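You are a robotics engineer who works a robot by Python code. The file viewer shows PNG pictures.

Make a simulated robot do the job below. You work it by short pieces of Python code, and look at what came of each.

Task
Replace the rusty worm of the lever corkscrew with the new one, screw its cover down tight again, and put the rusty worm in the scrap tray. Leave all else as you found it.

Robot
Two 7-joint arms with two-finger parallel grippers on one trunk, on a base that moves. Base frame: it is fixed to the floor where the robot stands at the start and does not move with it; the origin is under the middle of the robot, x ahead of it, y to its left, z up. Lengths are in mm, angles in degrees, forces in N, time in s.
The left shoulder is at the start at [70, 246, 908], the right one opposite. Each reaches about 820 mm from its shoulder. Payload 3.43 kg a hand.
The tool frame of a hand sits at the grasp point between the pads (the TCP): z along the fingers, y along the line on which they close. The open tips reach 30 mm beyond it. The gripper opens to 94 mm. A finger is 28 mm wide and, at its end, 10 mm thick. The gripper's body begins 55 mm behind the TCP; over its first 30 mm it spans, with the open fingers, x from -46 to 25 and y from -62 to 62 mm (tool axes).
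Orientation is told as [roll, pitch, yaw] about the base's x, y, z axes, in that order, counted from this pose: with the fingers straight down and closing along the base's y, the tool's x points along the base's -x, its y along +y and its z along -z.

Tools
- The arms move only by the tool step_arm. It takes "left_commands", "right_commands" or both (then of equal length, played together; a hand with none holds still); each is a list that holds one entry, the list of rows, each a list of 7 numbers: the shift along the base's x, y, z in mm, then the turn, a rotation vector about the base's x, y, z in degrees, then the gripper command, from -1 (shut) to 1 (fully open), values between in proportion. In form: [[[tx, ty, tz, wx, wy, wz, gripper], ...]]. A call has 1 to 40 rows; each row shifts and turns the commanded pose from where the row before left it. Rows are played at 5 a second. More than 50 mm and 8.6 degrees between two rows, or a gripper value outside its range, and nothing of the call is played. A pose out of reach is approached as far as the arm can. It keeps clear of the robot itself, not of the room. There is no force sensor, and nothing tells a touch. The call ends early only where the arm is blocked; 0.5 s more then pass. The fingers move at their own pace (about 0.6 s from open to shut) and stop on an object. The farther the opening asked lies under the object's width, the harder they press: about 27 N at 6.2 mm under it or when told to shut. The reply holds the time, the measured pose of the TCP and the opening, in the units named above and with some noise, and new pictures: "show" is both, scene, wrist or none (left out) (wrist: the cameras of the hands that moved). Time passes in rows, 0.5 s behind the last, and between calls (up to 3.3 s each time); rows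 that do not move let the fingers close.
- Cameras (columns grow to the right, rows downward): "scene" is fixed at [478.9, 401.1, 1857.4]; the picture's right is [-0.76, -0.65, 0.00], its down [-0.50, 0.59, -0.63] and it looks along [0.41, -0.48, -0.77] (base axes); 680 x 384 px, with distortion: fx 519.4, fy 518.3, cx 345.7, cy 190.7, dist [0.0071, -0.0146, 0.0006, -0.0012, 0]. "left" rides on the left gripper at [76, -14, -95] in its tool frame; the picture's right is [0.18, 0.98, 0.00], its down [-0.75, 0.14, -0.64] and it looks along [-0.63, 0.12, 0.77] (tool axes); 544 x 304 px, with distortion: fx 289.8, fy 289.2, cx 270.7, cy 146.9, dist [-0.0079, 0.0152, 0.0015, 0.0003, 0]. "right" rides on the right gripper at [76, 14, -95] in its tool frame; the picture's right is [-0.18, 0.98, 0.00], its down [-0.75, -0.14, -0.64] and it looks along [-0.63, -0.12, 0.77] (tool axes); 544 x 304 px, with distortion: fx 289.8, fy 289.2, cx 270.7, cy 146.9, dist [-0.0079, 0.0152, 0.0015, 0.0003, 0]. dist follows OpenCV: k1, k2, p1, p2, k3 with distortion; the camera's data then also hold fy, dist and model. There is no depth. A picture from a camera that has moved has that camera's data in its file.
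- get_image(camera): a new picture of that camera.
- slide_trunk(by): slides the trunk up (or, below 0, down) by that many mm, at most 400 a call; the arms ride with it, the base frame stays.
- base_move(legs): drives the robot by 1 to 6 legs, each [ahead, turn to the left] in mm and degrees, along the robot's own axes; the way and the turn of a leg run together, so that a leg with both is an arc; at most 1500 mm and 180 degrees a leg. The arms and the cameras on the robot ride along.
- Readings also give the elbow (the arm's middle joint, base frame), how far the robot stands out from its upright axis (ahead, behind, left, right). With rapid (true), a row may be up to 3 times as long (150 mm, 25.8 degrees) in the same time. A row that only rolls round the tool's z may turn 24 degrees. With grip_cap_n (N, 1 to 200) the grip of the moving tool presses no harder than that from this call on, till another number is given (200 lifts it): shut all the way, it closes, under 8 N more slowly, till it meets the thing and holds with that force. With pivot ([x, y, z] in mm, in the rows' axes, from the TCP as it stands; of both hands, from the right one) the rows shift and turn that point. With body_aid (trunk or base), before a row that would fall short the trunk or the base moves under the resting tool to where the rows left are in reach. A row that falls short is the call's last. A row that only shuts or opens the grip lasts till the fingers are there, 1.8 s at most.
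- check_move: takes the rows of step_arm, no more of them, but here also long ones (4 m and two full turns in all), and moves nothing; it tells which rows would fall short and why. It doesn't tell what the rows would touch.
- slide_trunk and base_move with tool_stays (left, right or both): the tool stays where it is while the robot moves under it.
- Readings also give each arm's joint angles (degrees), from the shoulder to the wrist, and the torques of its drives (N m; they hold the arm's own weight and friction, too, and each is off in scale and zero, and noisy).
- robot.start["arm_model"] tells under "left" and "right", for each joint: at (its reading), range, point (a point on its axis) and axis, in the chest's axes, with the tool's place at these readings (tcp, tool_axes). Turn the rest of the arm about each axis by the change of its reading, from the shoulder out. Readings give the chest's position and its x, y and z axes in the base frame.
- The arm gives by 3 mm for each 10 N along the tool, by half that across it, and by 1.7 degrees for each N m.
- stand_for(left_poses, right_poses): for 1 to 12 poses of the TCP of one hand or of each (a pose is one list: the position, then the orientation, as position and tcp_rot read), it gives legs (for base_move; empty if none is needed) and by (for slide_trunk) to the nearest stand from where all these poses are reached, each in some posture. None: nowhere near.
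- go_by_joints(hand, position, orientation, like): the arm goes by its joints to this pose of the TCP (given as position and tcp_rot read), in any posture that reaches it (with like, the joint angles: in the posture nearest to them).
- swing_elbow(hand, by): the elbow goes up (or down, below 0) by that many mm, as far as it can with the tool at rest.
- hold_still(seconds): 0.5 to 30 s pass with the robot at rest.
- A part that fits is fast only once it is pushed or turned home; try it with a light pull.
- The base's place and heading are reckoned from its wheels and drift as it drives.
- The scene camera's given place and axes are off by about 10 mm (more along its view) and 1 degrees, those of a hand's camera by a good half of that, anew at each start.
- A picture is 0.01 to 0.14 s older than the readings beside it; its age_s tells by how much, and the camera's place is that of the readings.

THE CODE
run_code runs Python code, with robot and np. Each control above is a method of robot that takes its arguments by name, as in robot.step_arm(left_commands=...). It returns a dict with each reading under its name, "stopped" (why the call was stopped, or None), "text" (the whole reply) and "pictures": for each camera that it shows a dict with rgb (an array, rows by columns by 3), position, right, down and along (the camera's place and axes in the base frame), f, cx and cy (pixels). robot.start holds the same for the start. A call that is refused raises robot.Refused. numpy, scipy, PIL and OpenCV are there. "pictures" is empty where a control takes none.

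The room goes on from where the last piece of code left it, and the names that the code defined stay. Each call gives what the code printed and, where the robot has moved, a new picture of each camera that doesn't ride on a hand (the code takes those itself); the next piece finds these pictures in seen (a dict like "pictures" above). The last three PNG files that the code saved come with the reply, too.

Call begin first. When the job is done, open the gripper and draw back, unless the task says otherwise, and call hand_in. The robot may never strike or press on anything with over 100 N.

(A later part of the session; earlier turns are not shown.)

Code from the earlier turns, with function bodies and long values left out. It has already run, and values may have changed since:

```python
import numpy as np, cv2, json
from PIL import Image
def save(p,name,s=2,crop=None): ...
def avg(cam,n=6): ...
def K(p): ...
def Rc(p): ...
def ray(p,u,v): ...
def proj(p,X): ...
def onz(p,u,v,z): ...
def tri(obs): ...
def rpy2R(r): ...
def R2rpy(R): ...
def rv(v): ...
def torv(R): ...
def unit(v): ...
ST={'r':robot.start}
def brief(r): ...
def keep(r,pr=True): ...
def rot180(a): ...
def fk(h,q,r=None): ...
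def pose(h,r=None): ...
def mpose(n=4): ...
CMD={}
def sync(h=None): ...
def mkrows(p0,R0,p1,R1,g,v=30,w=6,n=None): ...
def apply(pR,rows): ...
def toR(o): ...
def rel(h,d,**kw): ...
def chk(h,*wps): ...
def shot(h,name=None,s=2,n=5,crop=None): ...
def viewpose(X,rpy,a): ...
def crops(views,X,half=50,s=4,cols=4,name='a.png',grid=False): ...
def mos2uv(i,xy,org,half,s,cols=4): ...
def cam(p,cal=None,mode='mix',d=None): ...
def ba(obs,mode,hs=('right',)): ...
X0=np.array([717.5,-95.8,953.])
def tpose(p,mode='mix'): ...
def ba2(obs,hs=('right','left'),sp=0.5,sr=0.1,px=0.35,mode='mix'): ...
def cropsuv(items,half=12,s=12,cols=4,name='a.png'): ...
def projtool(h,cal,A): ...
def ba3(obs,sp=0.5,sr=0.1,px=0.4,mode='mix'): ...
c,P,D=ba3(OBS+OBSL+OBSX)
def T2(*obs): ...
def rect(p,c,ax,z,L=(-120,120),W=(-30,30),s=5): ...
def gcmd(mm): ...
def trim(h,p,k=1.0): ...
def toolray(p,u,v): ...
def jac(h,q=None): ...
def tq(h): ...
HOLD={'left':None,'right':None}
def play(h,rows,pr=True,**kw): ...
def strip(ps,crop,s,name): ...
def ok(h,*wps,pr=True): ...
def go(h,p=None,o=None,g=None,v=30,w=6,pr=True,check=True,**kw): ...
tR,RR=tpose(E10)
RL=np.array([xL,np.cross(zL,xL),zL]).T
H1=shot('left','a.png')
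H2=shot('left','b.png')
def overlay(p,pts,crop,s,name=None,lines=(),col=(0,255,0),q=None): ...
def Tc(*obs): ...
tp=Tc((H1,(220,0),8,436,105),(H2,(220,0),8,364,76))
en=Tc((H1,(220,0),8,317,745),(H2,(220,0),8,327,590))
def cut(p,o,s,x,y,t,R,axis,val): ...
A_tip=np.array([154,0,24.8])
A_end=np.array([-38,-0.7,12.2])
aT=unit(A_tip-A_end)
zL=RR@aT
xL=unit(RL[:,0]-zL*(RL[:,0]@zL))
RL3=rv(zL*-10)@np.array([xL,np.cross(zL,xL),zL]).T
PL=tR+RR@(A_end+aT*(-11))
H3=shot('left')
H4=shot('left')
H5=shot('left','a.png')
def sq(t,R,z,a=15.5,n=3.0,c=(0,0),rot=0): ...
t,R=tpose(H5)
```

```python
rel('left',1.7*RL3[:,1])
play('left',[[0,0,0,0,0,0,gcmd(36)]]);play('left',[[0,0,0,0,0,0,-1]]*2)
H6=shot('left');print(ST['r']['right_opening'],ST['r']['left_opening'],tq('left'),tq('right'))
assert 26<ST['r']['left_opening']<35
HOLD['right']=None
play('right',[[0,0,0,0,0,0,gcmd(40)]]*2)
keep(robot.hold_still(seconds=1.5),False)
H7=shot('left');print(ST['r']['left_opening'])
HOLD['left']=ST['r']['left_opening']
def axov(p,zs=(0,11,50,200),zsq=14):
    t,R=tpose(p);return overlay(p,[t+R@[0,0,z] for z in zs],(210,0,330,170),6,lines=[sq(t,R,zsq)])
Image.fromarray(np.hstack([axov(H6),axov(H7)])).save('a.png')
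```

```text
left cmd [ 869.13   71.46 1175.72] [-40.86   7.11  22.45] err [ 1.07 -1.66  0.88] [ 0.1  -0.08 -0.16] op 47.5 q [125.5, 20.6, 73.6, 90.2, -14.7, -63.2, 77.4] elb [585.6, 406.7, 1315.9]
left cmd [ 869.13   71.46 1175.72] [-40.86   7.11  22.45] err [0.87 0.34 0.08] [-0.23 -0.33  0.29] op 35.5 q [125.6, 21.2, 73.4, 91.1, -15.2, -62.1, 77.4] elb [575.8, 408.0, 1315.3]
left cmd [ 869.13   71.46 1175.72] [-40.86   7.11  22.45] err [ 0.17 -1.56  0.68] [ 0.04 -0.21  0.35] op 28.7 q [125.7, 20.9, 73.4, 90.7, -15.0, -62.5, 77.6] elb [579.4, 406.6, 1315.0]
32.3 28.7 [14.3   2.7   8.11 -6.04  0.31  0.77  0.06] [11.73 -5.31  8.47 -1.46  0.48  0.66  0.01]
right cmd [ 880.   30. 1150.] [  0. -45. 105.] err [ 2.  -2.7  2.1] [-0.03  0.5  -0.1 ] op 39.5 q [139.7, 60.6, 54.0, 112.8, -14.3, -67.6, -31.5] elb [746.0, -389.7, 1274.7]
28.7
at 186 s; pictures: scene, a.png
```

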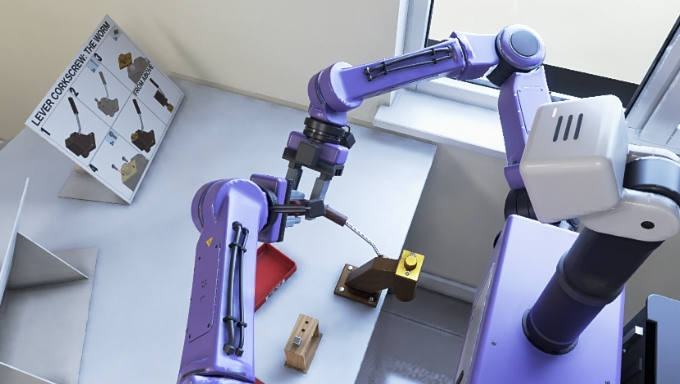

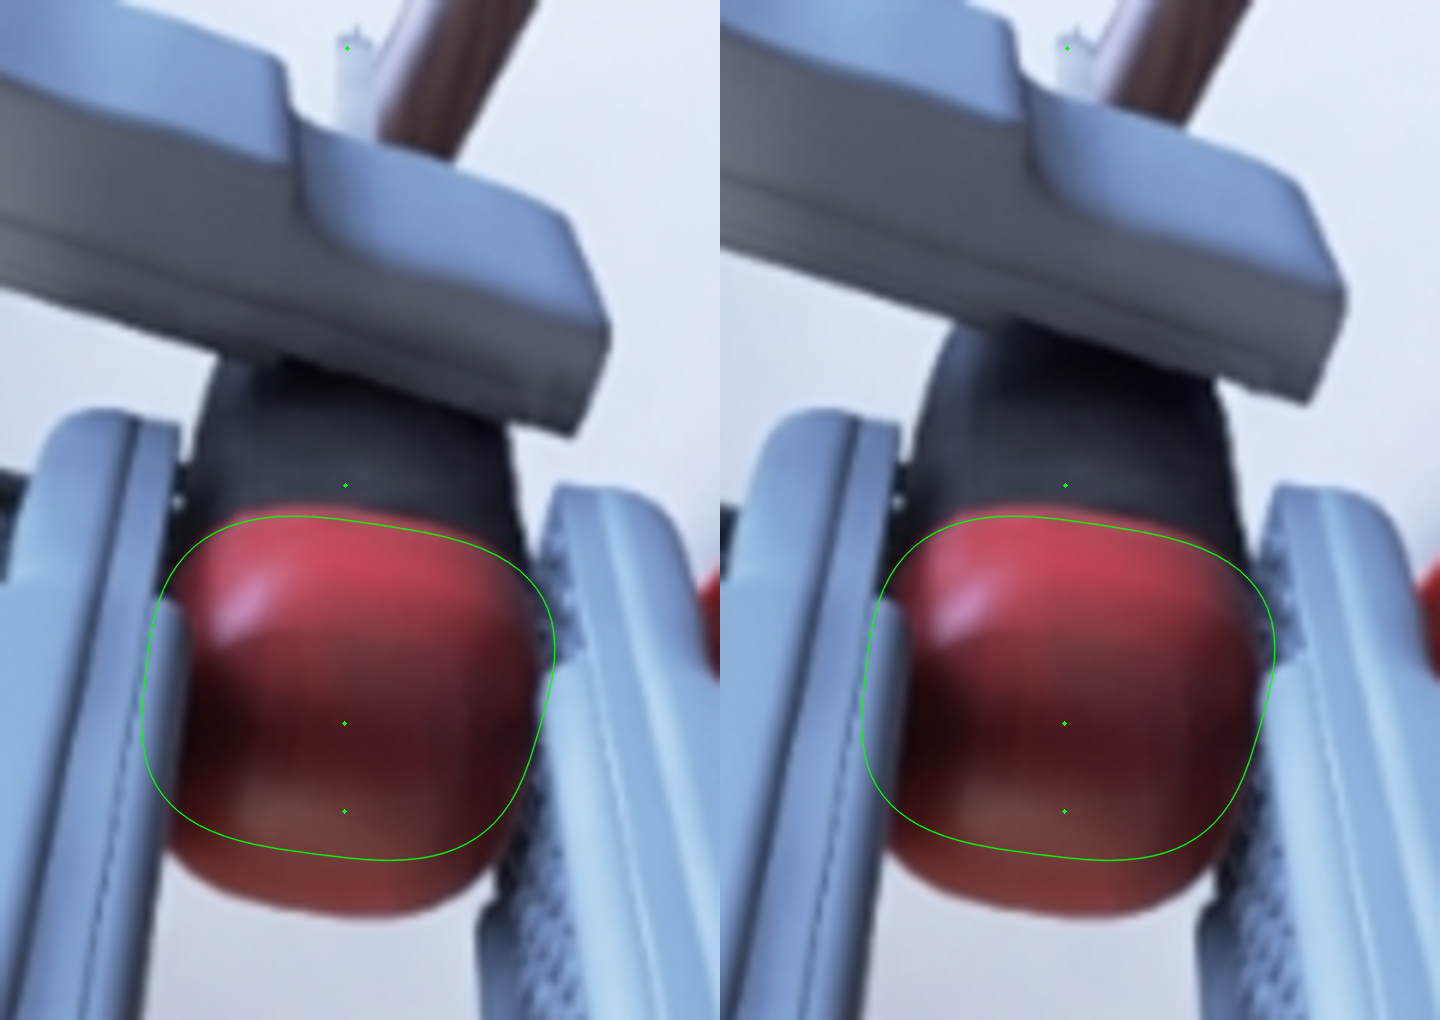

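```python
zL=CMD['left'][1][:,2]
p0,R0=CMD['right']
go('right',g=gcmd(48))
go('right',p0+zL*74-R0[:,2]*2,v=8)
J1=shot('right','a.png');J1l=shot('left','b.png')
t,R=tpose(J1);tl,Rl=tpose(J1l)
print([R.T@(tl+Rl@[0,0,z]-t) for z in [100,120,200]])
```

```text
right cmd [ 880.   30. 1150.] [  0. -45. 105.] err [ 2.3 -2.8  1.9] [-0.03  0.5  -0.1 ] op 47.6 q [139.7, 60.6, 54.0, 112.7, -14.3, -67.6, -31.5] elb [746.0, -389.7, 1274.7]
right cmd [ 892.45  -18.75 1095.88] [  0. -45. 105.] err [ 1.45 -1.55  0.32] [-0.25  0.15  0.01] op 47.6 q [138.2, 70.3, 48.6, 115.8, -19.7, -69.3, -37.0] elb [734.6, -425.2, 1235.0]
[array([-22.08,   0.14,  16.81]), array([-2.13,  0.14, 18.24]), array([77.66,  0.17, 23.98])]
at 189 s; pictures: scene, a.png, b.png
```

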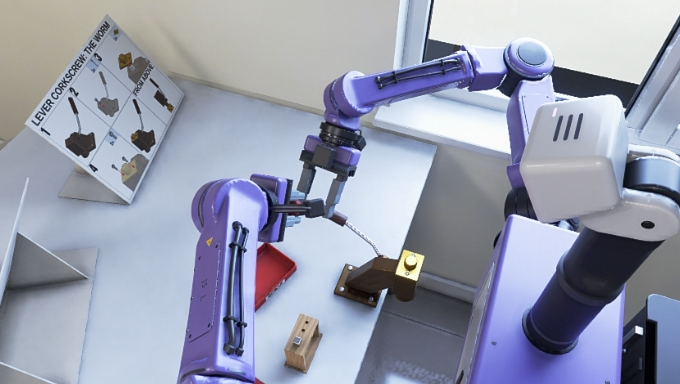

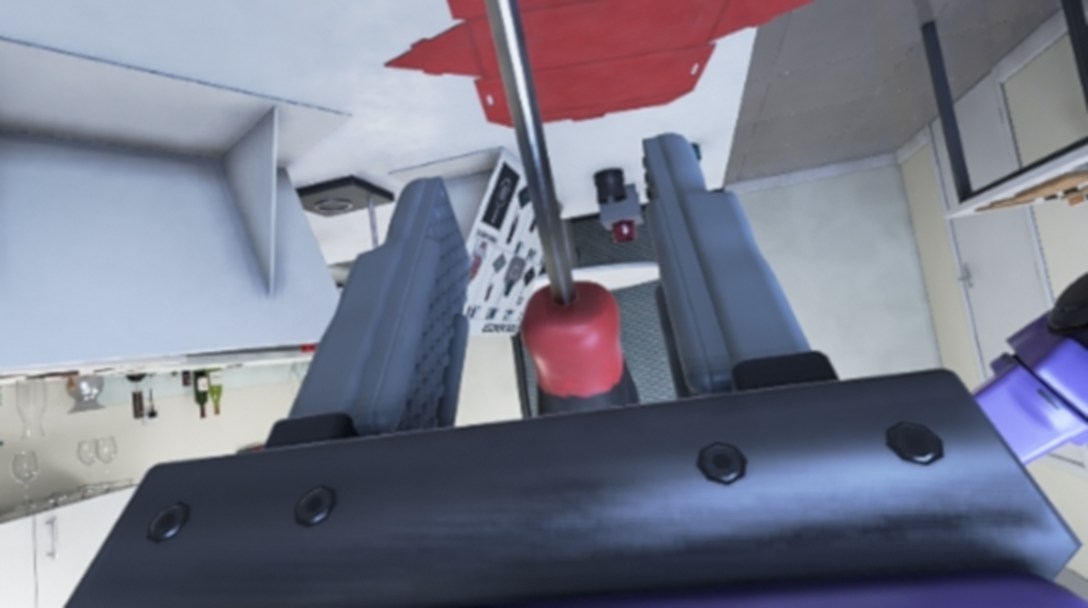

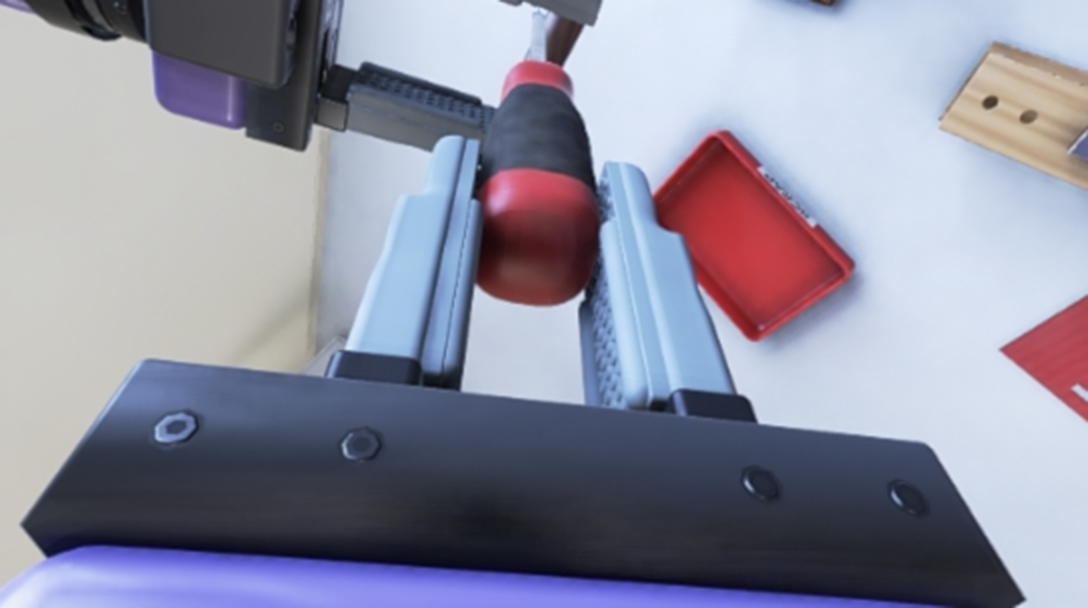

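```python
a=cut(J1,(0,0),2,564,298,t,R,2,16.8);b=cut(J1,(0,0),2,502,0,t,R,2,21);print(a,b)
y0=a[1]+(b[1]-a[1])*(0-a[0])/(b[0]-a[0]);print(y0)
rel('right',CMD['right'][1][:,1]*y0)
play('right',[[0,0,0,0,0,0,gcmd(14)]]*2)
play('right',[[0,0,0,0,0,0,-1]]*2)
print(ST['r']['right_opening'],tq('left'),tq('right'))
J2=shot('right');J2l=shot('left')
assert 2<ST['r']['right_opening']<8
HOLD['left']=None;HOLD['right']=ST['r']['right_opening']
play('left',[[0,0,0,0,0,0,gcmd(37)]]*2)
J3=shot('right');J3l=shot('left')
Image.fromarray(np.hstack([axov(J2l),axov(J3l)])).save('a.png');strip([J1,J2,J3],(210,0,330,210),4,'b.png')
```

```text
[-19.68  -0.21  16.8 ] [50.44  0.44 21.  ]
-0.025162041172451827
right cmd [ 892.48  -18.75 1095.88] [  0. -45. 105.] err [ 1.42 -1.45  0.22] [-0.48  0.24 -0.05] op 47.6 q [138.2, 70.3, 48.6, 115.8, -19.7, -69.3, -37.0] elb [734.6, -425.2, 1235.0]
right cmd [ 892.48  -18.75 1095.88] [  0. -45. 105.] err [ 1.72 -1.65  0.02] [-0.48  0.24 -0.05] op 13.8 q [138.1, 70.3, 48.6, 115.7, -19.7, -69.3, -37.0] elb [734.6, -425.2, 1235.0]
right cmd [ 892.48  -18.75 1095.88] [  0. -45. 105.] err [ 1.42 -1.05 -0.08] [-0.4   0.33 -0.08] op 4.9 q [138.1, 70.2, 48.6, 115.8, -19.7, -69.2, -37.0] elb [735.5, -423.0, 1232.8]
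4.9 [14.36  2.14  8.59 -7.38  0.45  0.96  0.03] [10.   -6.66  8.08 -0.27  0.55  0.55  0.02]
left cmd [ 869.13   71.46 1175.72] [-40.86   7.11  22.45] err [ 2.17 -0.66 -0.42] [-0.05 -0.25  0.36] op 36.8 q [125.6, 21.0, 73.3, 90.9, -15.1, -62.2, 77.4] elb [580.6, 408.2, 1318.7]
at 191 s; pictures: scene, a.png, b.png
```

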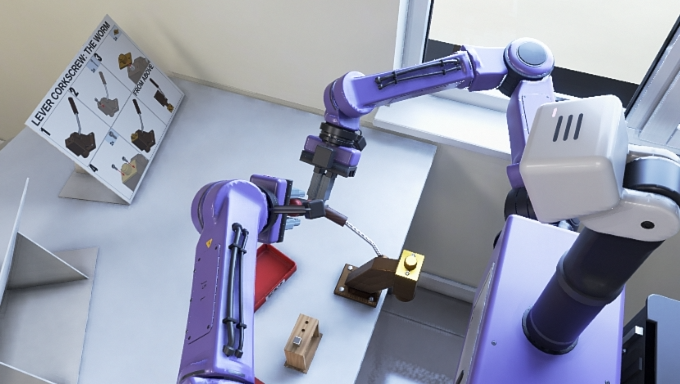

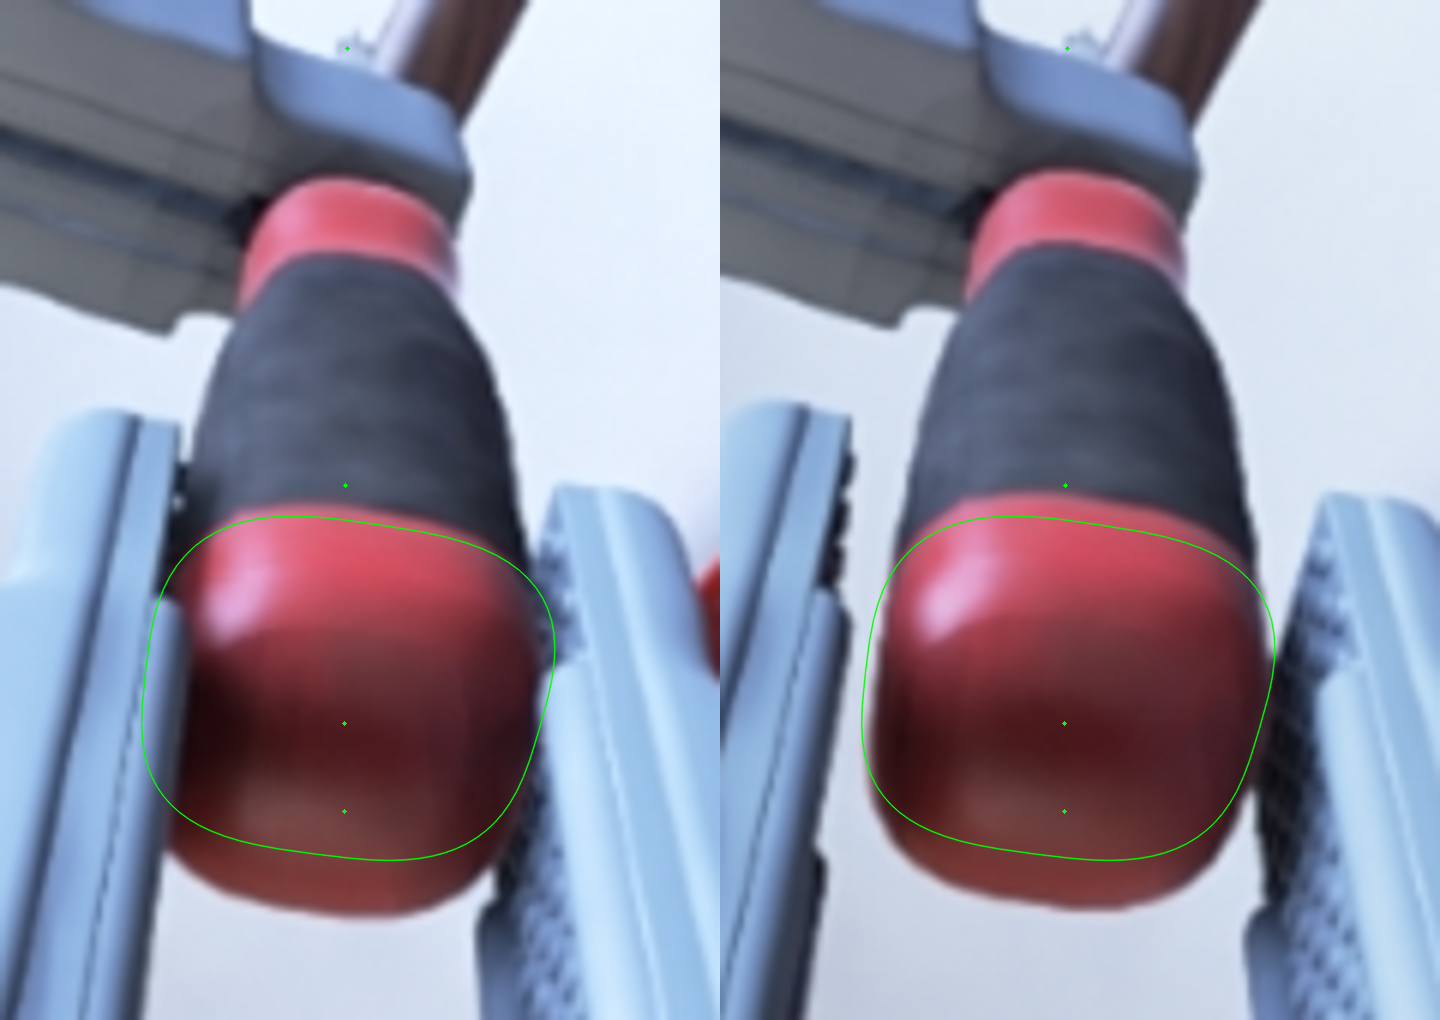

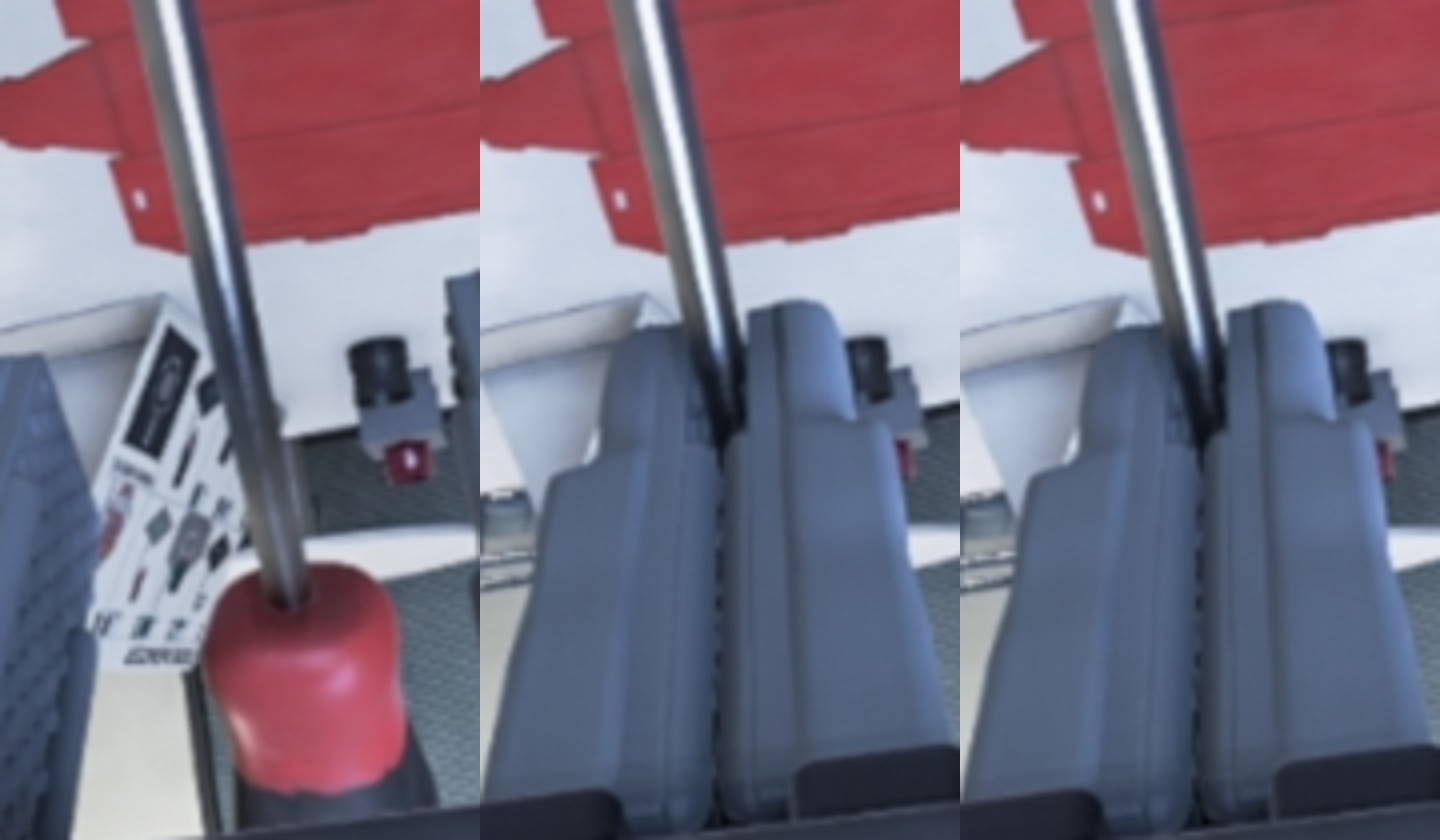

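```python
Rl=CMD['left'][1]
rel('left',Rl[:,2]*28+Rl[:,0]*0.5+Rl[:,1]*0.5,v=5)
J4l=shot('left')
play('left',[[0,0,0,0,0,0,-1]]*2)
print(ST['r']['left_opening']);assert 26<ST['r']['left_opening']<35
J5l=shot('left')
HOLD['right']=None;HOLD['left']=ST['r']['left_opening']
play('right',[[0,0,0,0,0,0,gcmd(48)]]*2)
J6l=shot('left');J6=shot('right')
def axov(p,zs=(0,11,50,172),zsq=-14):
    t,R=tpose(p);return overlay(p,[t+R@[0,0,z] for z in zs],(210,10,330,210),4,lines=[sq(t,R,zsq)])
Image.fromarray(np.hstack([axov(J4l),axov(J5l),axov(J6l)])).save('a.png');save(J6,'b.png')
```

```text
left cmd [ 873.06   53.68 1154.45] [-40.86   7.11  22.45] err [ 0.74 -0.38 -0.75] [-0.05 -0.25  0.36] op 36.8 q [124.4, 18.3, 72.2, 90.9, -16.9, -58.2, 76.6] elb [590.2, 399.1, 1312.5]
left cmd [ 873.06   53.68 1154.45] [-40.86   7.11  22.45] err [ 0.34 -0.48 -0.75] [ 0.08 -0.3   0.45] op 30.2 q [124.6, 18.3, 72.0, 91.2, -17.1, -57.9, 76.7] elb [592.5, 398.6, 1314.7]
30.2
right cmd [ 892.48  -18.75 1095.88] [  0. -45. 105.] err [ 1.22 -3.35  0.52] [-0.27  0.22  0.08] op 47.8 q [138.2, 70.3, 48.6, 115.8, -19.7, -69.4, -37.1] elb [736.0, -424.9, 1235.5]
at 195 s; pictures: scene, a.png, b.png
```

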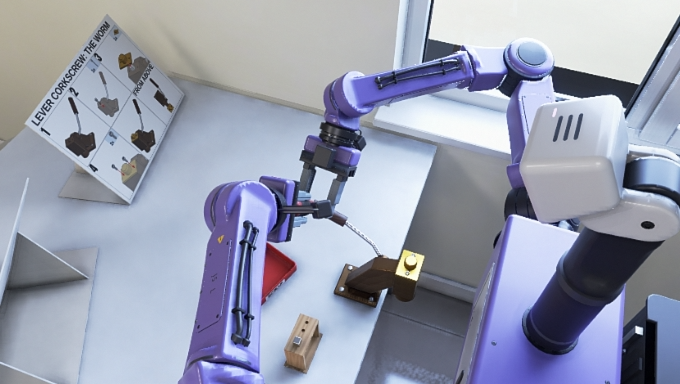

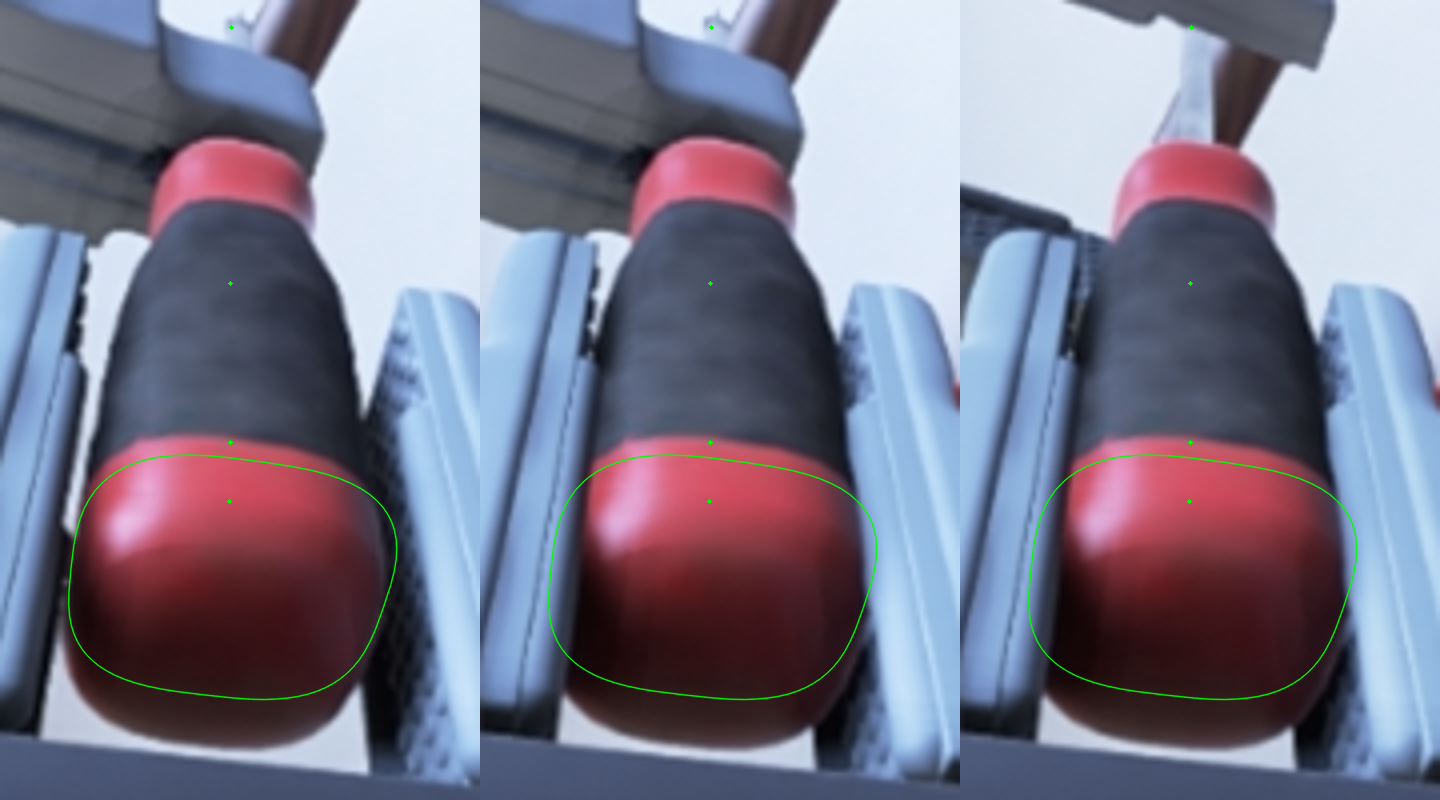

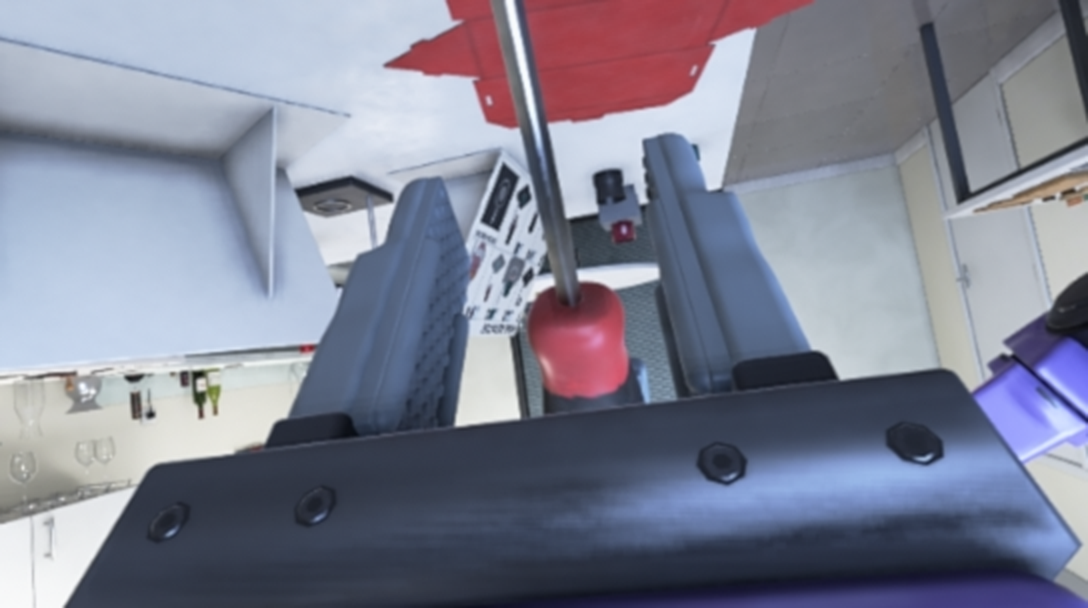

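```python
HO=dict(left=tpose(J6l),right=tpose(J6),base=ST['r']['robot x, y, heading'],chest=ST['r']['chest position'])
rel('right',-CMD['right'][1][:,2]*70,v=15)
go('right',[930,-200,1180],[0,-20,70],v=25)
go('left',[780,130,1220],[0,0,20],v=15,w=4)
r=keep(robot.base_move(legs=[[0,-10],[-80,0]]));sync()
```

```text
right cmd [ 905.29  -66.56 1145.37] [  0. -45. 105.] err [ 1.11 -2.04  0.23] [-0.27  0.22 -0.02] op 47.8 q [145.0, 75.1, 49.2, 110.9, -12.8, -84.5, -32.1] elb [713.8, -441.3, 1225.4]
right cmd [ 930. -200. 1180.] [  0. -20.  70.] err [ 2.  -1.1 -0.8] [ 0.03  0.09 -0.27] op 47.8 q [156.2, 84.2, 54.1, 110.0, -24.7, -120.3, 21.1] elb [687.8, -462.1, 1202.1]
left cmd [ 780.  130. 1220.] [-0.  0. 20.] err [-1.5 -1.1  1.4] [-0.25 -0.2  -0.1 ] op 30.2 q [148.6, 13.4, 66.5, 90.7, -0.2, -106.2, 97.2] elb [525.8, 350.2, 1397.1]
t 203.4 stopped None base [326.9, -12.7, 9.9] chest z 1159.0
  left [718.4, 48.3, 1221.4] [-0.2, 0.0, 10.0] op 30.3 q [148.5, 13.4, 66.5, 90.6, -0.1, -106.1, 97.1] elb [507.1, 312.3, 1400.0]
  right [813.3, -302.7, 1178.8] [0.1, -19.9, 59.9] op 47.8 q [156.5, 83.9, 54.2, 109.7, -24.1, -120.7, 21.3] elb [527.0, -514.6, 1203.5]
at 203 s; pictures: scene
```

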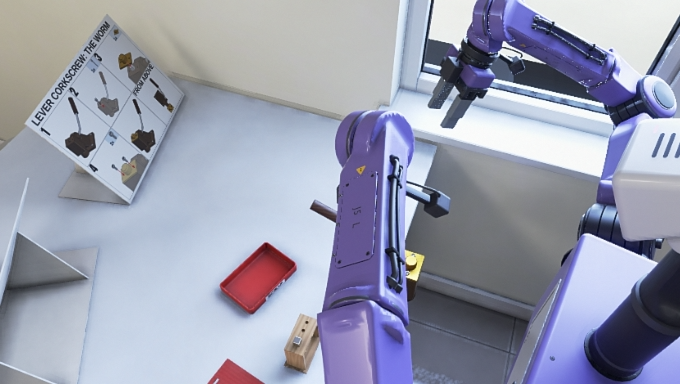

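```python
go('left',[660,200,1220],[0,0,10],v=20)
go('right',[740,-130,1100],[0,0,21],g=1)
W=[]
for o,a in [([0,0,-30],[0,0,60]),([0,0,21],[-5,0,55]),([0,0,111],[5,0,60]),([0,0,190],[0,0,60]),([0,20,70],[0,0,65])]:
    p,R=viewpose(X0,o,a)
    go('right',p,R,w=8)
    W.append(shot('right')); trim('right',W[-1],0.3)
def ovcrops(views,X,pts,half=75,s=3,cols=3,name='a.png',lines=()):
    tiles=[];org=[]
    for p in views:
        u,v=proj(cam(p),X)[0];x0=int(round(u))-half;y0=int(round(v))-half;org.append((x0,y0))
        tiles.append(overlay(p,pts,(x0,y0,x0+2*half,y0+2*half),s,lines=lines))
    while len(tiles)%cols: tiles.append(np.zeros_like(tiles[0]))
    Image.fromarray(np.vstack([np.hstack(tiles[i:i+cols]) for i in range(0,len(tiles),cols)])).save(name)
    return org
org=ovcrops(W,X0,[P[k] for k in ['NL','NR','FL','FR','sL','sR']])
```

```text
left cmd [ 660.  200. 1220.] [ 0.  0. 10.] err [-0.3  0.6 -0.3] [-0.02  0.1  -0.1 ] op 30.2 q [155.9, 43.8, 61.9, 112.7, -2.3, -116.3, 97.8] elb [428.9, 439.0, 1359.2]
right cmd [ 740. -130. 1100.] [ 0.  0. 21.] err [-3.2 -0.9  0.8] [-0.22  0.02  0.1 ] op 94.0 q [147.8, 52.4, 52.9, 124.9, -25.8, -100.2, 78.9] elb [596.5, -435.4, 1313.7]
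right cmd [ 717.5  -95.8 1013. ] [  0.   0. -30.] err [-1.6 -2.3  1.4] [-0.14 -0.04 -0.  ] op 94.0 q [146.8, 39.7, 42.1, 131.1, -38.8, -73.9, 126.1] elb [613.5, -386.8, 1341.5]
right cmd [ 712.83  -97.59 1008.  ] [ 0.  0. 21.] err [-1.03  0.69  0.7 ] [ 0.07 -0.19 -0.  ] op 94.0 q [137.6, 46.0, 50.5, 132.1, -43.6, -81.8, 82.8] elb [630.0, -406.7, 1309.8]
right cmd [ 715.71  -91.13 1013.  ] [  0.   0. 111.] err [-0.01 -0.47 -0.2 ] [0.06 0.13 0.1 ] op 94.0 q [121.5, 51.1, 66.8, 130.6, -45.1, -95.0, 1.3] elb [653.9, -416.3, 1257.0]
right cmd [ 717.5  -95.8 1013. ] [   0.    0. -170.] err [0.1 0.3 1.1] [ 0.1   0.02 -0.2 ] op 94.0 q [108.7, 54.5, 79.8, 130.8, -45.3, -105.1, -71.7] elb [658.1, -426.7, 1213.8]
right cmd [ 725.1   -74.91 1014.08] [ 0. 20. 70.] err [-0.3   0.31  1.12] [-0.  -0.  -0.1] op 94.0 q [133.3, 25.4, 52.3, 115.5, -24.7, -99.0, 38.6] elb [666.8, -309.9, 1332.6]
at 221 s; pictures: scene, a.png
```

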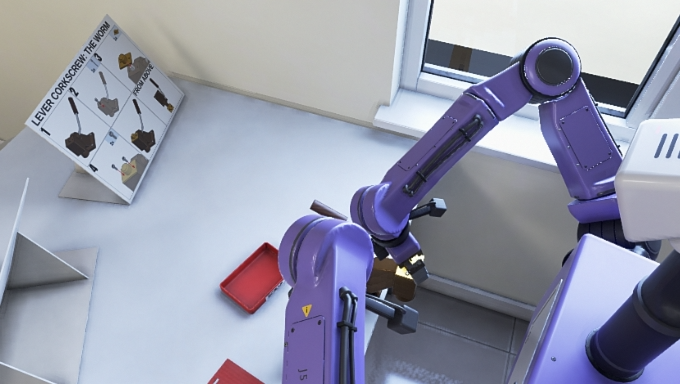

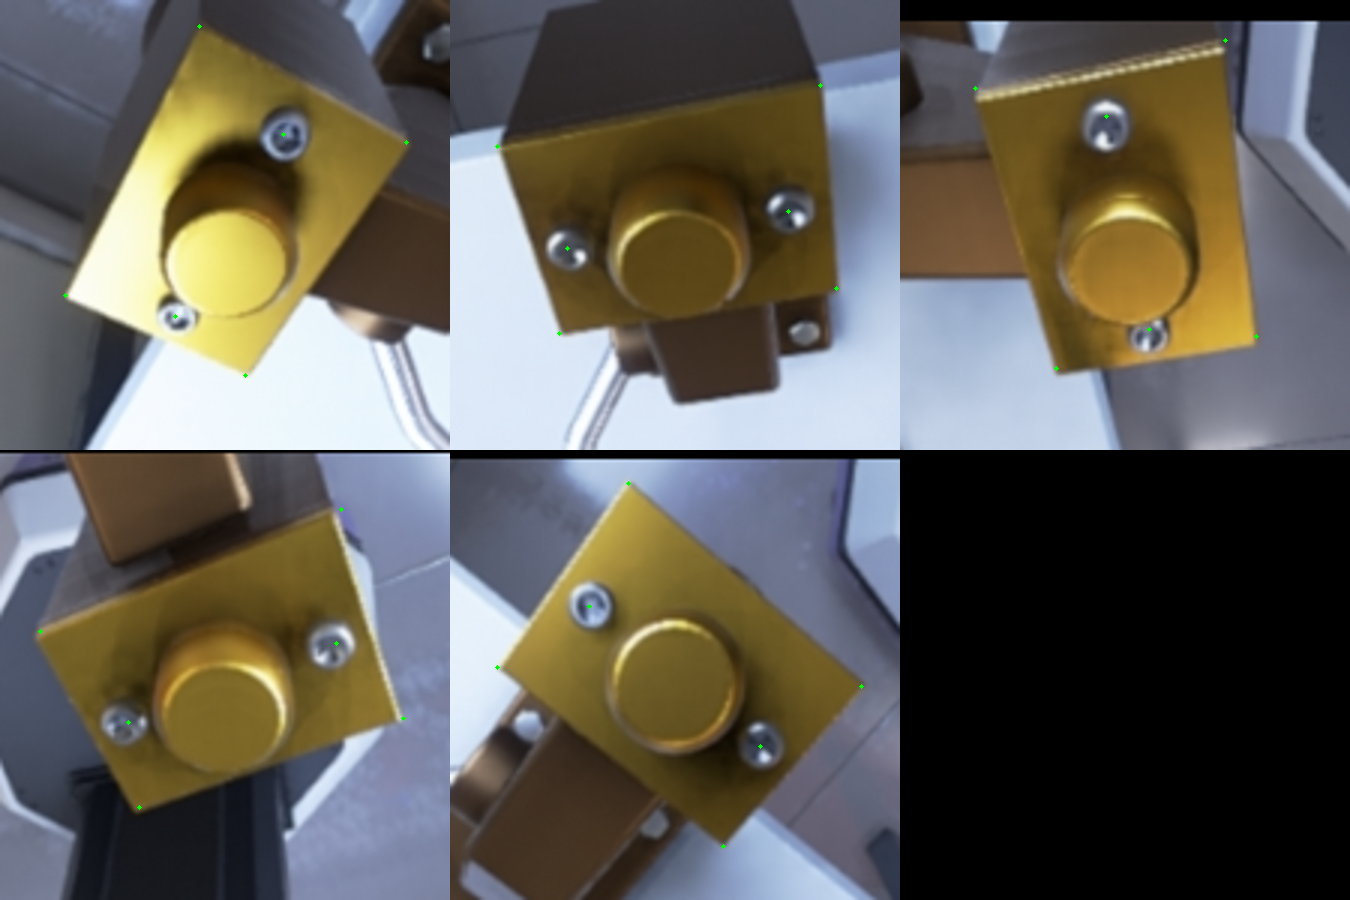

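```python
def TM(views,org,pk,half=75,s=3,cols=3):
    return tri([(cam(views[i]),*mos2uv(i,xy,org,half,s,cols)) for i,xy in pk.items()])
sL=TM(W,org,{0:(285,133),1:(790,209),2:(1148,335),3:(123,723),4:(762,745)});sR=TM(W,org,{0:(178,317),1:(567,248),2:(1106,125),3:(331,645),4:(591,605)})
print(sL,sR)
C4={k:TM(W,org,v) for k,v in dict(NL={0:(202,26),1:(820,84),2:(1257,343),3:(137,812),4:(861,685)},NR={0:(66,297),1:(500,149),2:(1224,49),3:(400,719),4:(629,484)},
 FL={0:(405,143),1:(839,292),2:(1056,375),3:(36,635),4:(724,846)},FR={0:(246,375),1:(562,335),2:(976,99),3:(333,511),4:(499,667)}).items()}
print(C4)
SCR={'L':sL[0].copy(),'R':sR[0].copy()}
go('right',[740,-70,1060],[0,0,60])
go('left',[560,260,1250],[0,0,10],v=20)
XS=np.array([800,125,880.])
for o,a in [([0,0,21],[-5,0,90]),([0,0,111],[0,0,90]),([0,0,-40],[0,0,90])]:
    p,R=viewpose(XS,o,a);print(ok('right',(p,R)))
```

```text
(array([709.16, -75.29, 955.96]), [0.15208910503815304, 0.45864757764354736, 0.6911160809687461, 0.3945933125674153, 0.6994211359722375]) (array([ 724.65, -115.5 ,  956.27]), [0.4694873027331843, 0.6593426637089934, 0.5416134914300293, 0.40796176725390104, 0.5740463046962065])
{'NL': (array([686.34, -75.66, 953.32]), [0.5634696721643951, 0.6812146989377919, 0.5095914675283797, 0.26216165888795623, 0.6551658678400389]), 'NR': (array([ 707.38, -130.28,  953.86]), [0.31557077903451936, 0.1253558582738974, 0.4271123660125643, 0.47480786825754934, 0.35422076633983784]), 'FL': (array([726.45, -60.15, 953.27]), [0.4360959471853317, 0.122799683406532, 0.45476439835323446, 0.3716811255352093, 0.46615650002846803]), 'FR': (array([ 747.39, -114.98,  953.44]), [0.33224413351515875, 0.06858068745861279, 0.49060936724428517, 0.6861760709005665, 0.6837699658758314])}
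right cmd [ 740.  -70. 1060.] [-0.  0. 60.] err [-1.8  0.5 -0.1] [-0.12  0.19  0.1 ] op 94.0 q [139.4, 39.7, 55.3, 121.5, -31.7, -87.9, 41.1] elb [632.6, -377.4, 1329.6]
left cmd [ 560.  260. 1250.] [ 0.  0. 10.] err [0.6 1.4 0.2] [-0.02  0.1  -0.1 ] op 30.2 q [159.5, 64.8, 73.1, 123.6, 19.7, -145.6, 123.0] elb [369.6, 500.4, 1292.2]
right every row is in reach
True
right every row is in reach
True
right every row is in reach
True
at 224 s; pictures: scene
```

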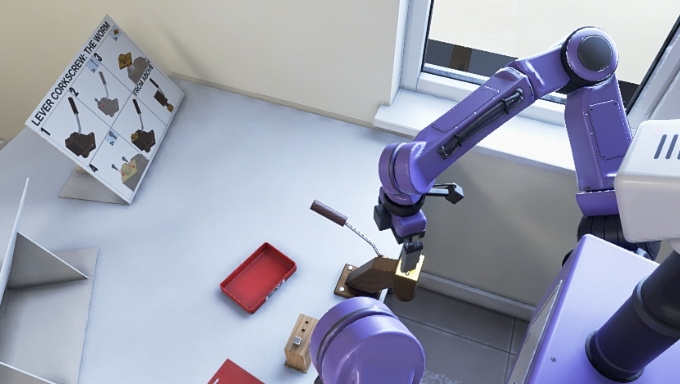

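```python
go('right',[800,110,1040],[0,0,21])
WS=[]
for o,a in [([0,0,-40],[0,0,70]),([0,0,21],[-5,0,65]),([0,0,111],[5,0,70]),([0,0,170],[0,0,70])]:
    p,R=viewpose(XS,o,a)
    go('right',p,R,w=8)
    WS.append(shot('right')); trim('right',WS[-1],0.3)
org=ovcrops(WS,XS,[],half=90,s=4,cols=2)
```

```text
right cmd [ 800.  110. 1040.] [ 0.  0. 21.] err [1.4 1.  2.2] [-0.39  0.17  0.1 ] op 94.0 q [129.0, 0.6, 54.8, 81.8, -18.9, -83.1, 72.2] elb [668.6, -181.1, 1326.5]
right cmd [800. 125. 950.] [  0.   0. -40.] err [-1.9 -0.4 -1.1] [ 0.22 -0.05 -0.3 ] op 94.0 q [129.0, -12.7, 38.9, 81.3, -11.1, -62.8, 119.6] elb [653.2, -122.0, 1317.7]
right cmd [795.33 123.21 945.  ] [-0.  0. 21.] err [1.07 0.19 0.3 ] [-0.17  0.15  0.1 ] op 94.0 q [120.3, -4.5, 49.9, 81.6, -28.0, -70.3, 70.9] elb [685.1, -155.6, 1286.1]
right cmd [798.21 129.67 950.  ] [  0.   0. 111.] err [1.59 0.23 0.5 ] [-0.19 -0.07 -0.  ] op 94.0 q [107.5, 2.7, 66.4, 79.8, -42.9, -85.7, -6.2] elb [713.1, -180.3, 1235.3]
right cmd [800. 125. 950.] [ -0.   0. 170.] err [1.6 0.2 0.2] [-0.   0.   0.3] op 94.0 q [98.2, 6.7, 77.0, 80.6, -51.0, -95.3, -59.6] elb [726.0, -196.8, 1194.7]
at 235 s; pictures: scene, a.png
```

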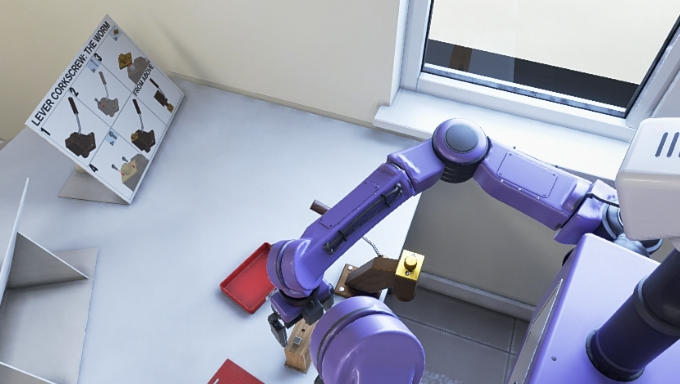

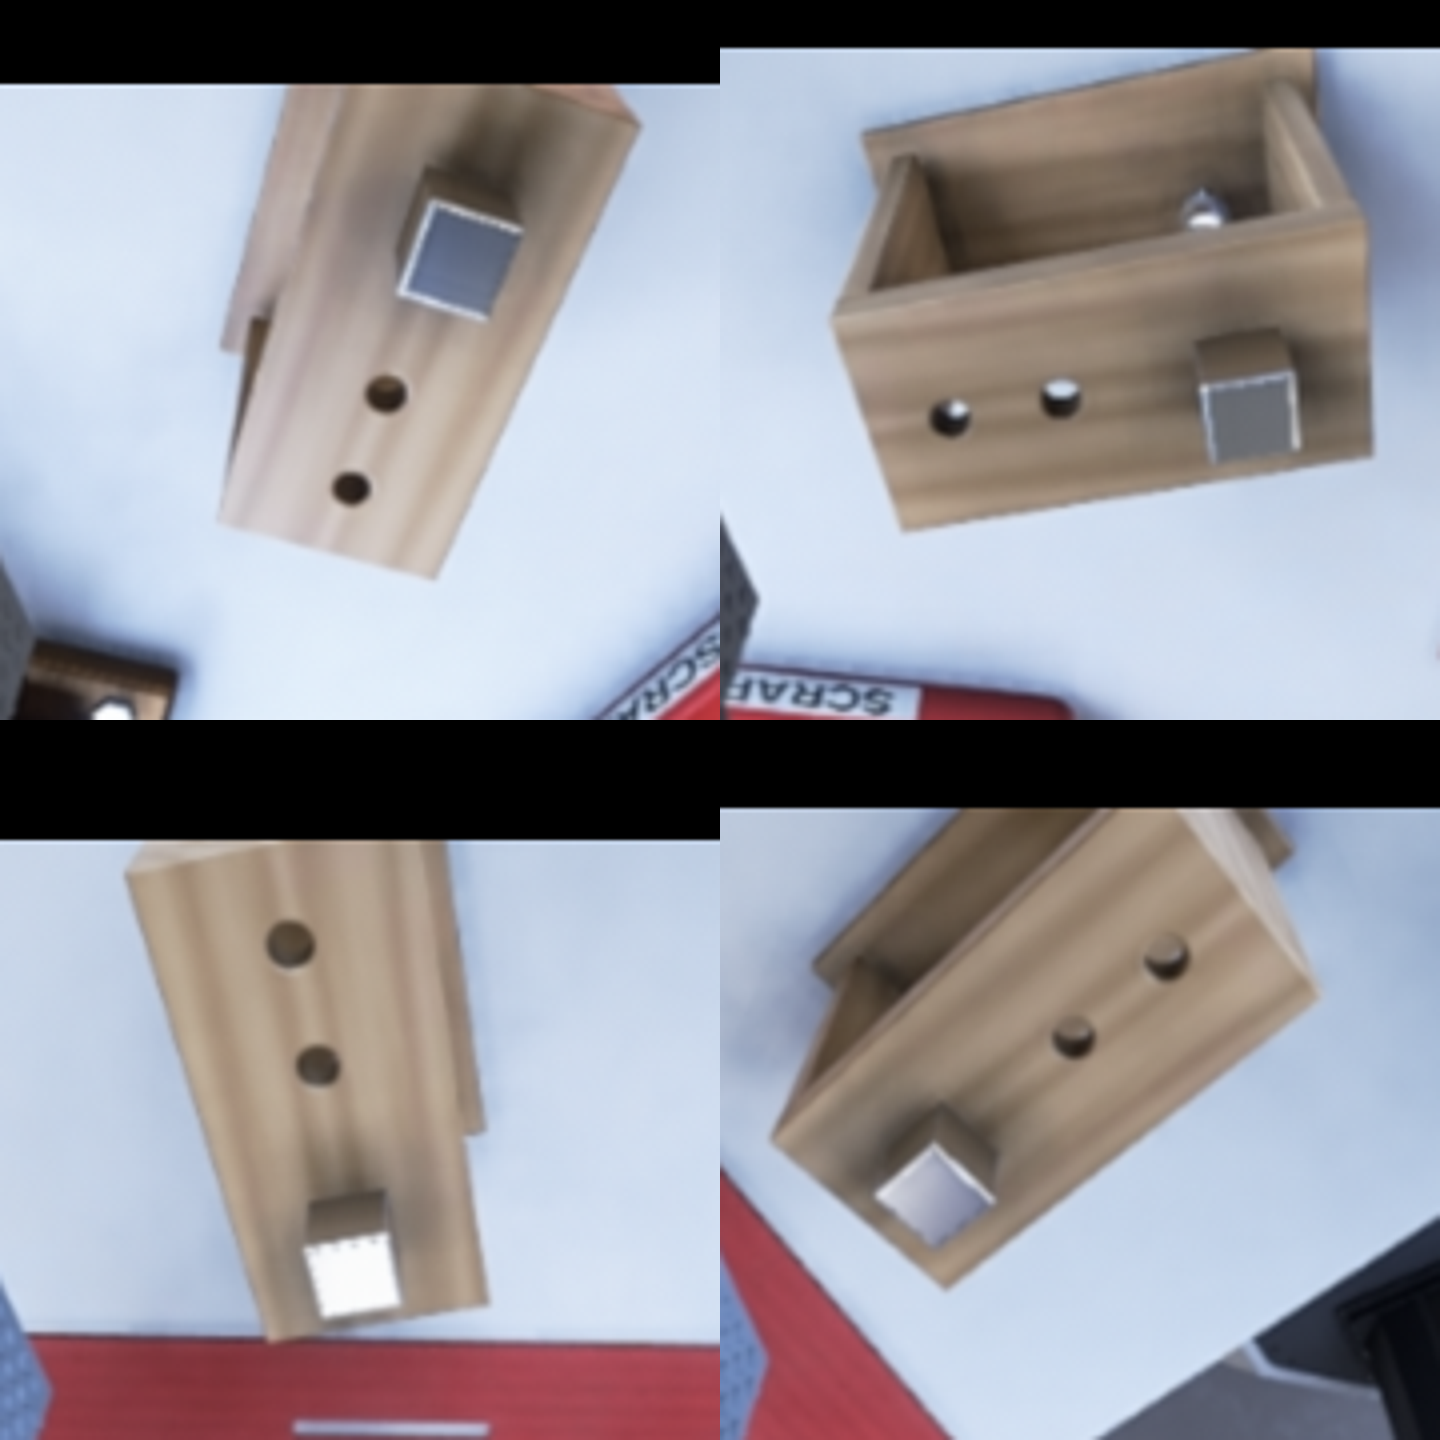

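```python
kw=dict(half=90,s=4,cols=2)
h1=TM(WS,org,{0:(351,488),1:(950,417),2:(290,944),3:(1166,956)},**kw);h2=TM(WS,org,{0:(386,393),1:(1061,398),2:(318,1065),3:(1074,1036)},**kw)
print(h1,h2)
# worm head top corners: near-left, far-left, near-right, far-right
wNL=TM(WS,org,{0:(433,199),1:(1295,370),2:(401,1306),3:(935,1249)},**kw)
wFL=TM(WS,org,{0:(524,231),1:(1301,450),2:(322,1320),3:(874,1195)},**kw)
wNR=TM(WS,org,{0:(397,294),1:(1202,386),2:(390,1233),3:(997,1200)},**kw)
wFR=TM(WS,org,{0:(487,323),1:(1212,464),2:(304,1246),3:(935,1141)},**kw)
print(wNL,wFL,wNR,wFR,sep='\n')
WC=(wNL[0]+wFL[0]+wNR[0]+wFR[0])/4; e=(wFL[0]+wFR[0]-wNL[0]-wNR[0])/2; f=(wNL[0]+wFL[0]-wNR[0]-wFR[0])/2
print(WC,np.linalg.norm(e),np.degrees(np.arctan2(e[1],e[0])),np.linalg.norm(f),np.degrees(np.arctan2(f[1],f[0]))-90)
HOLE={'1':h1[0].copy(),'2':h2[0].copy()}
print(onz(cam(WS[2]),*mos2uv(2,(267,944),org,90,4,2),878)-onz(cam(WS[2]),*mos2uv(2,(314,944),org,90,4,2),878))
go('right',[800,110,1040],[0,0,111],w=8)
go('right',[770,-200,1060],[0,0,60],w=8)
def Rfrom(z,xhint):
    z=unit(z);x=unit(np.array(xhint,float)-z*(np.array(xhint,float)@z));return np.array([x,np.cross(z,x),z]).T
def dirv(head,el): return np.array([np.cos(np.radians(head))*np.cos(np.radians(el)),np.sin(np.radians(head))*np.cos(np.radians(el)),np.sin(np.radians(el))])
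for head in [60,80,100,130]:
  for roll in [0,90,-90]:
    R=Rfrom(dirv(head,-10),[0,0,1]); R=rv(R[:,2]*roll)@R; p=X0-R@np.array([10,0,60])
    print(head,roll,p,R2rpy(R),end=' ');ok('right',([740,-220,1060],R),(p,R))
```

```text
(array([813.27, 106.69, 879.2 ]), [0.33755817763809653, 0.49545444937294003, 0.31007562355229307, 0.30193613924206564]) (array([806.85, 123.27, 879.26]), [0.35166836277710417, 0.48806709494928735, 0.2954835248777514, 0.23306407219278716])
(array([788.8 , 152.96, 895.17]), [0.14037646536016743, 0.5896563312629166, 0.32008649297250413, 0.2613187868595359])
(array([800.6 , 157.38, 895.44]), [0.29453562259274885, 0.49464919489690456, 0.4192397454585713, 0.2894678978449494])
(array([793.2 , 140.74, 895.09]), [0.13566976005587783, 0.3536283450171654, 0.2166264724756342, 0.20761302579376972])
(array([805.34, 145.28, 894.93]), [0.12371912030604228, 0.275980045667022, 0.10486085346224057, 0.20707139402798508])
[796.99 149.09 895.16] 12.782946420493007 20.498777530865866 12.992354097549311 20.58955022025279
[6.51 1.12 0.  ]
right cmd [ 800.  110. 1040.] [  0.   0. 111.] err [-0.5 -1.  -0.4] [ 0.22 -0.02 -0.1 ] op 94.0 q [117.5, 7.6, 69.0, 83.0, -32.4, -93.4, -5.7] elb [702.0, -207.0, 1283.4]
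right cmd [ 770. -200. 1060.] [ 0.  0. 60.] err [-2.   0.   1.3] [ 0.16 -0.32 -0.1 ] op 94.0 q [149.3, 64.1, 42.2, 125.3, -35.9, -101.1, 30.9] elb [575.4, -476.4, 1273.4]
60 0 [ 687.09 -148.48  953.57] [   0.   80. -120.] right right hand would fall short: row 2 (row 2: joint 4 at its end (1 is at the shoulder); short by 124.0 mm and 0.0 degrees; the last pose is in reach with the trunk moved by 50.0 mm; with body_aid the robot looks for a place from which the rows are in reach)
60 90 [ 679.3  -141.97  963.42] [-80.  -0. 150.] right right hand would fall short: row 1, 2 (row 1: joint 4 at its end (1 is at the shoulder); short by 26.0 mm and 79.0 degrees; the last pose is in reach with the trunk moved by 50.0 mm; with body_aid the robot looks for a place from which the rows are in reach)
60 -90 [ 696.62 -151.97  963.42] [ 80.  -0. -30.] right right hand would fall short: row 2 (row 2: joint 4 at its end (1 is at the shoulder); short by 105.0 mm and 0.0 degrees; the last pose is in reach with the trunk moved by 50.0 mm; with body_aid the robot looks for a place from which the rows are in reach)
80 0 [ 706.94 -155.7   953.57] [   0.   80. -100.] right every row is in reach
80 90 [ 697.39 -152.25  963.42] [-80.   0. 170.] right right hand would fall short: row 1 (row 1: joint 4 at its end (1 is at the shoulder); short by 24.0 mm and 82.0 degrees; another posture of the arm reaches the last pose; with body_aid the robot looks for a place from which the rows are in reach)
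80 -90 [ 717.09 -155.73  963.42] [ 80.   0. -10.] right every row is in reach
100 0 [ 728.06 -155.7   953.57] [ -0.  80. -80.] right every row is in reach
100 90 [ 717.91 -155.73  963.42] [ -80.    0. -170.] right every row is in reach
100 -90 [ 737.61 -152.25  963.42] [80.  0. 10.] right every row is in reach
130 0 [ 756.6  -142.39  953.57] [ -0.  80. -50.] right every row is in reach
130 90 [ 747.82 -147.49  963.42] [ -80.    0. -140.] right every row is in reach
130 -90 [ 763.14 -134.64  963.42] [80. -0. 40.] right every row is in reach
at 240 s; pictures: scene
```

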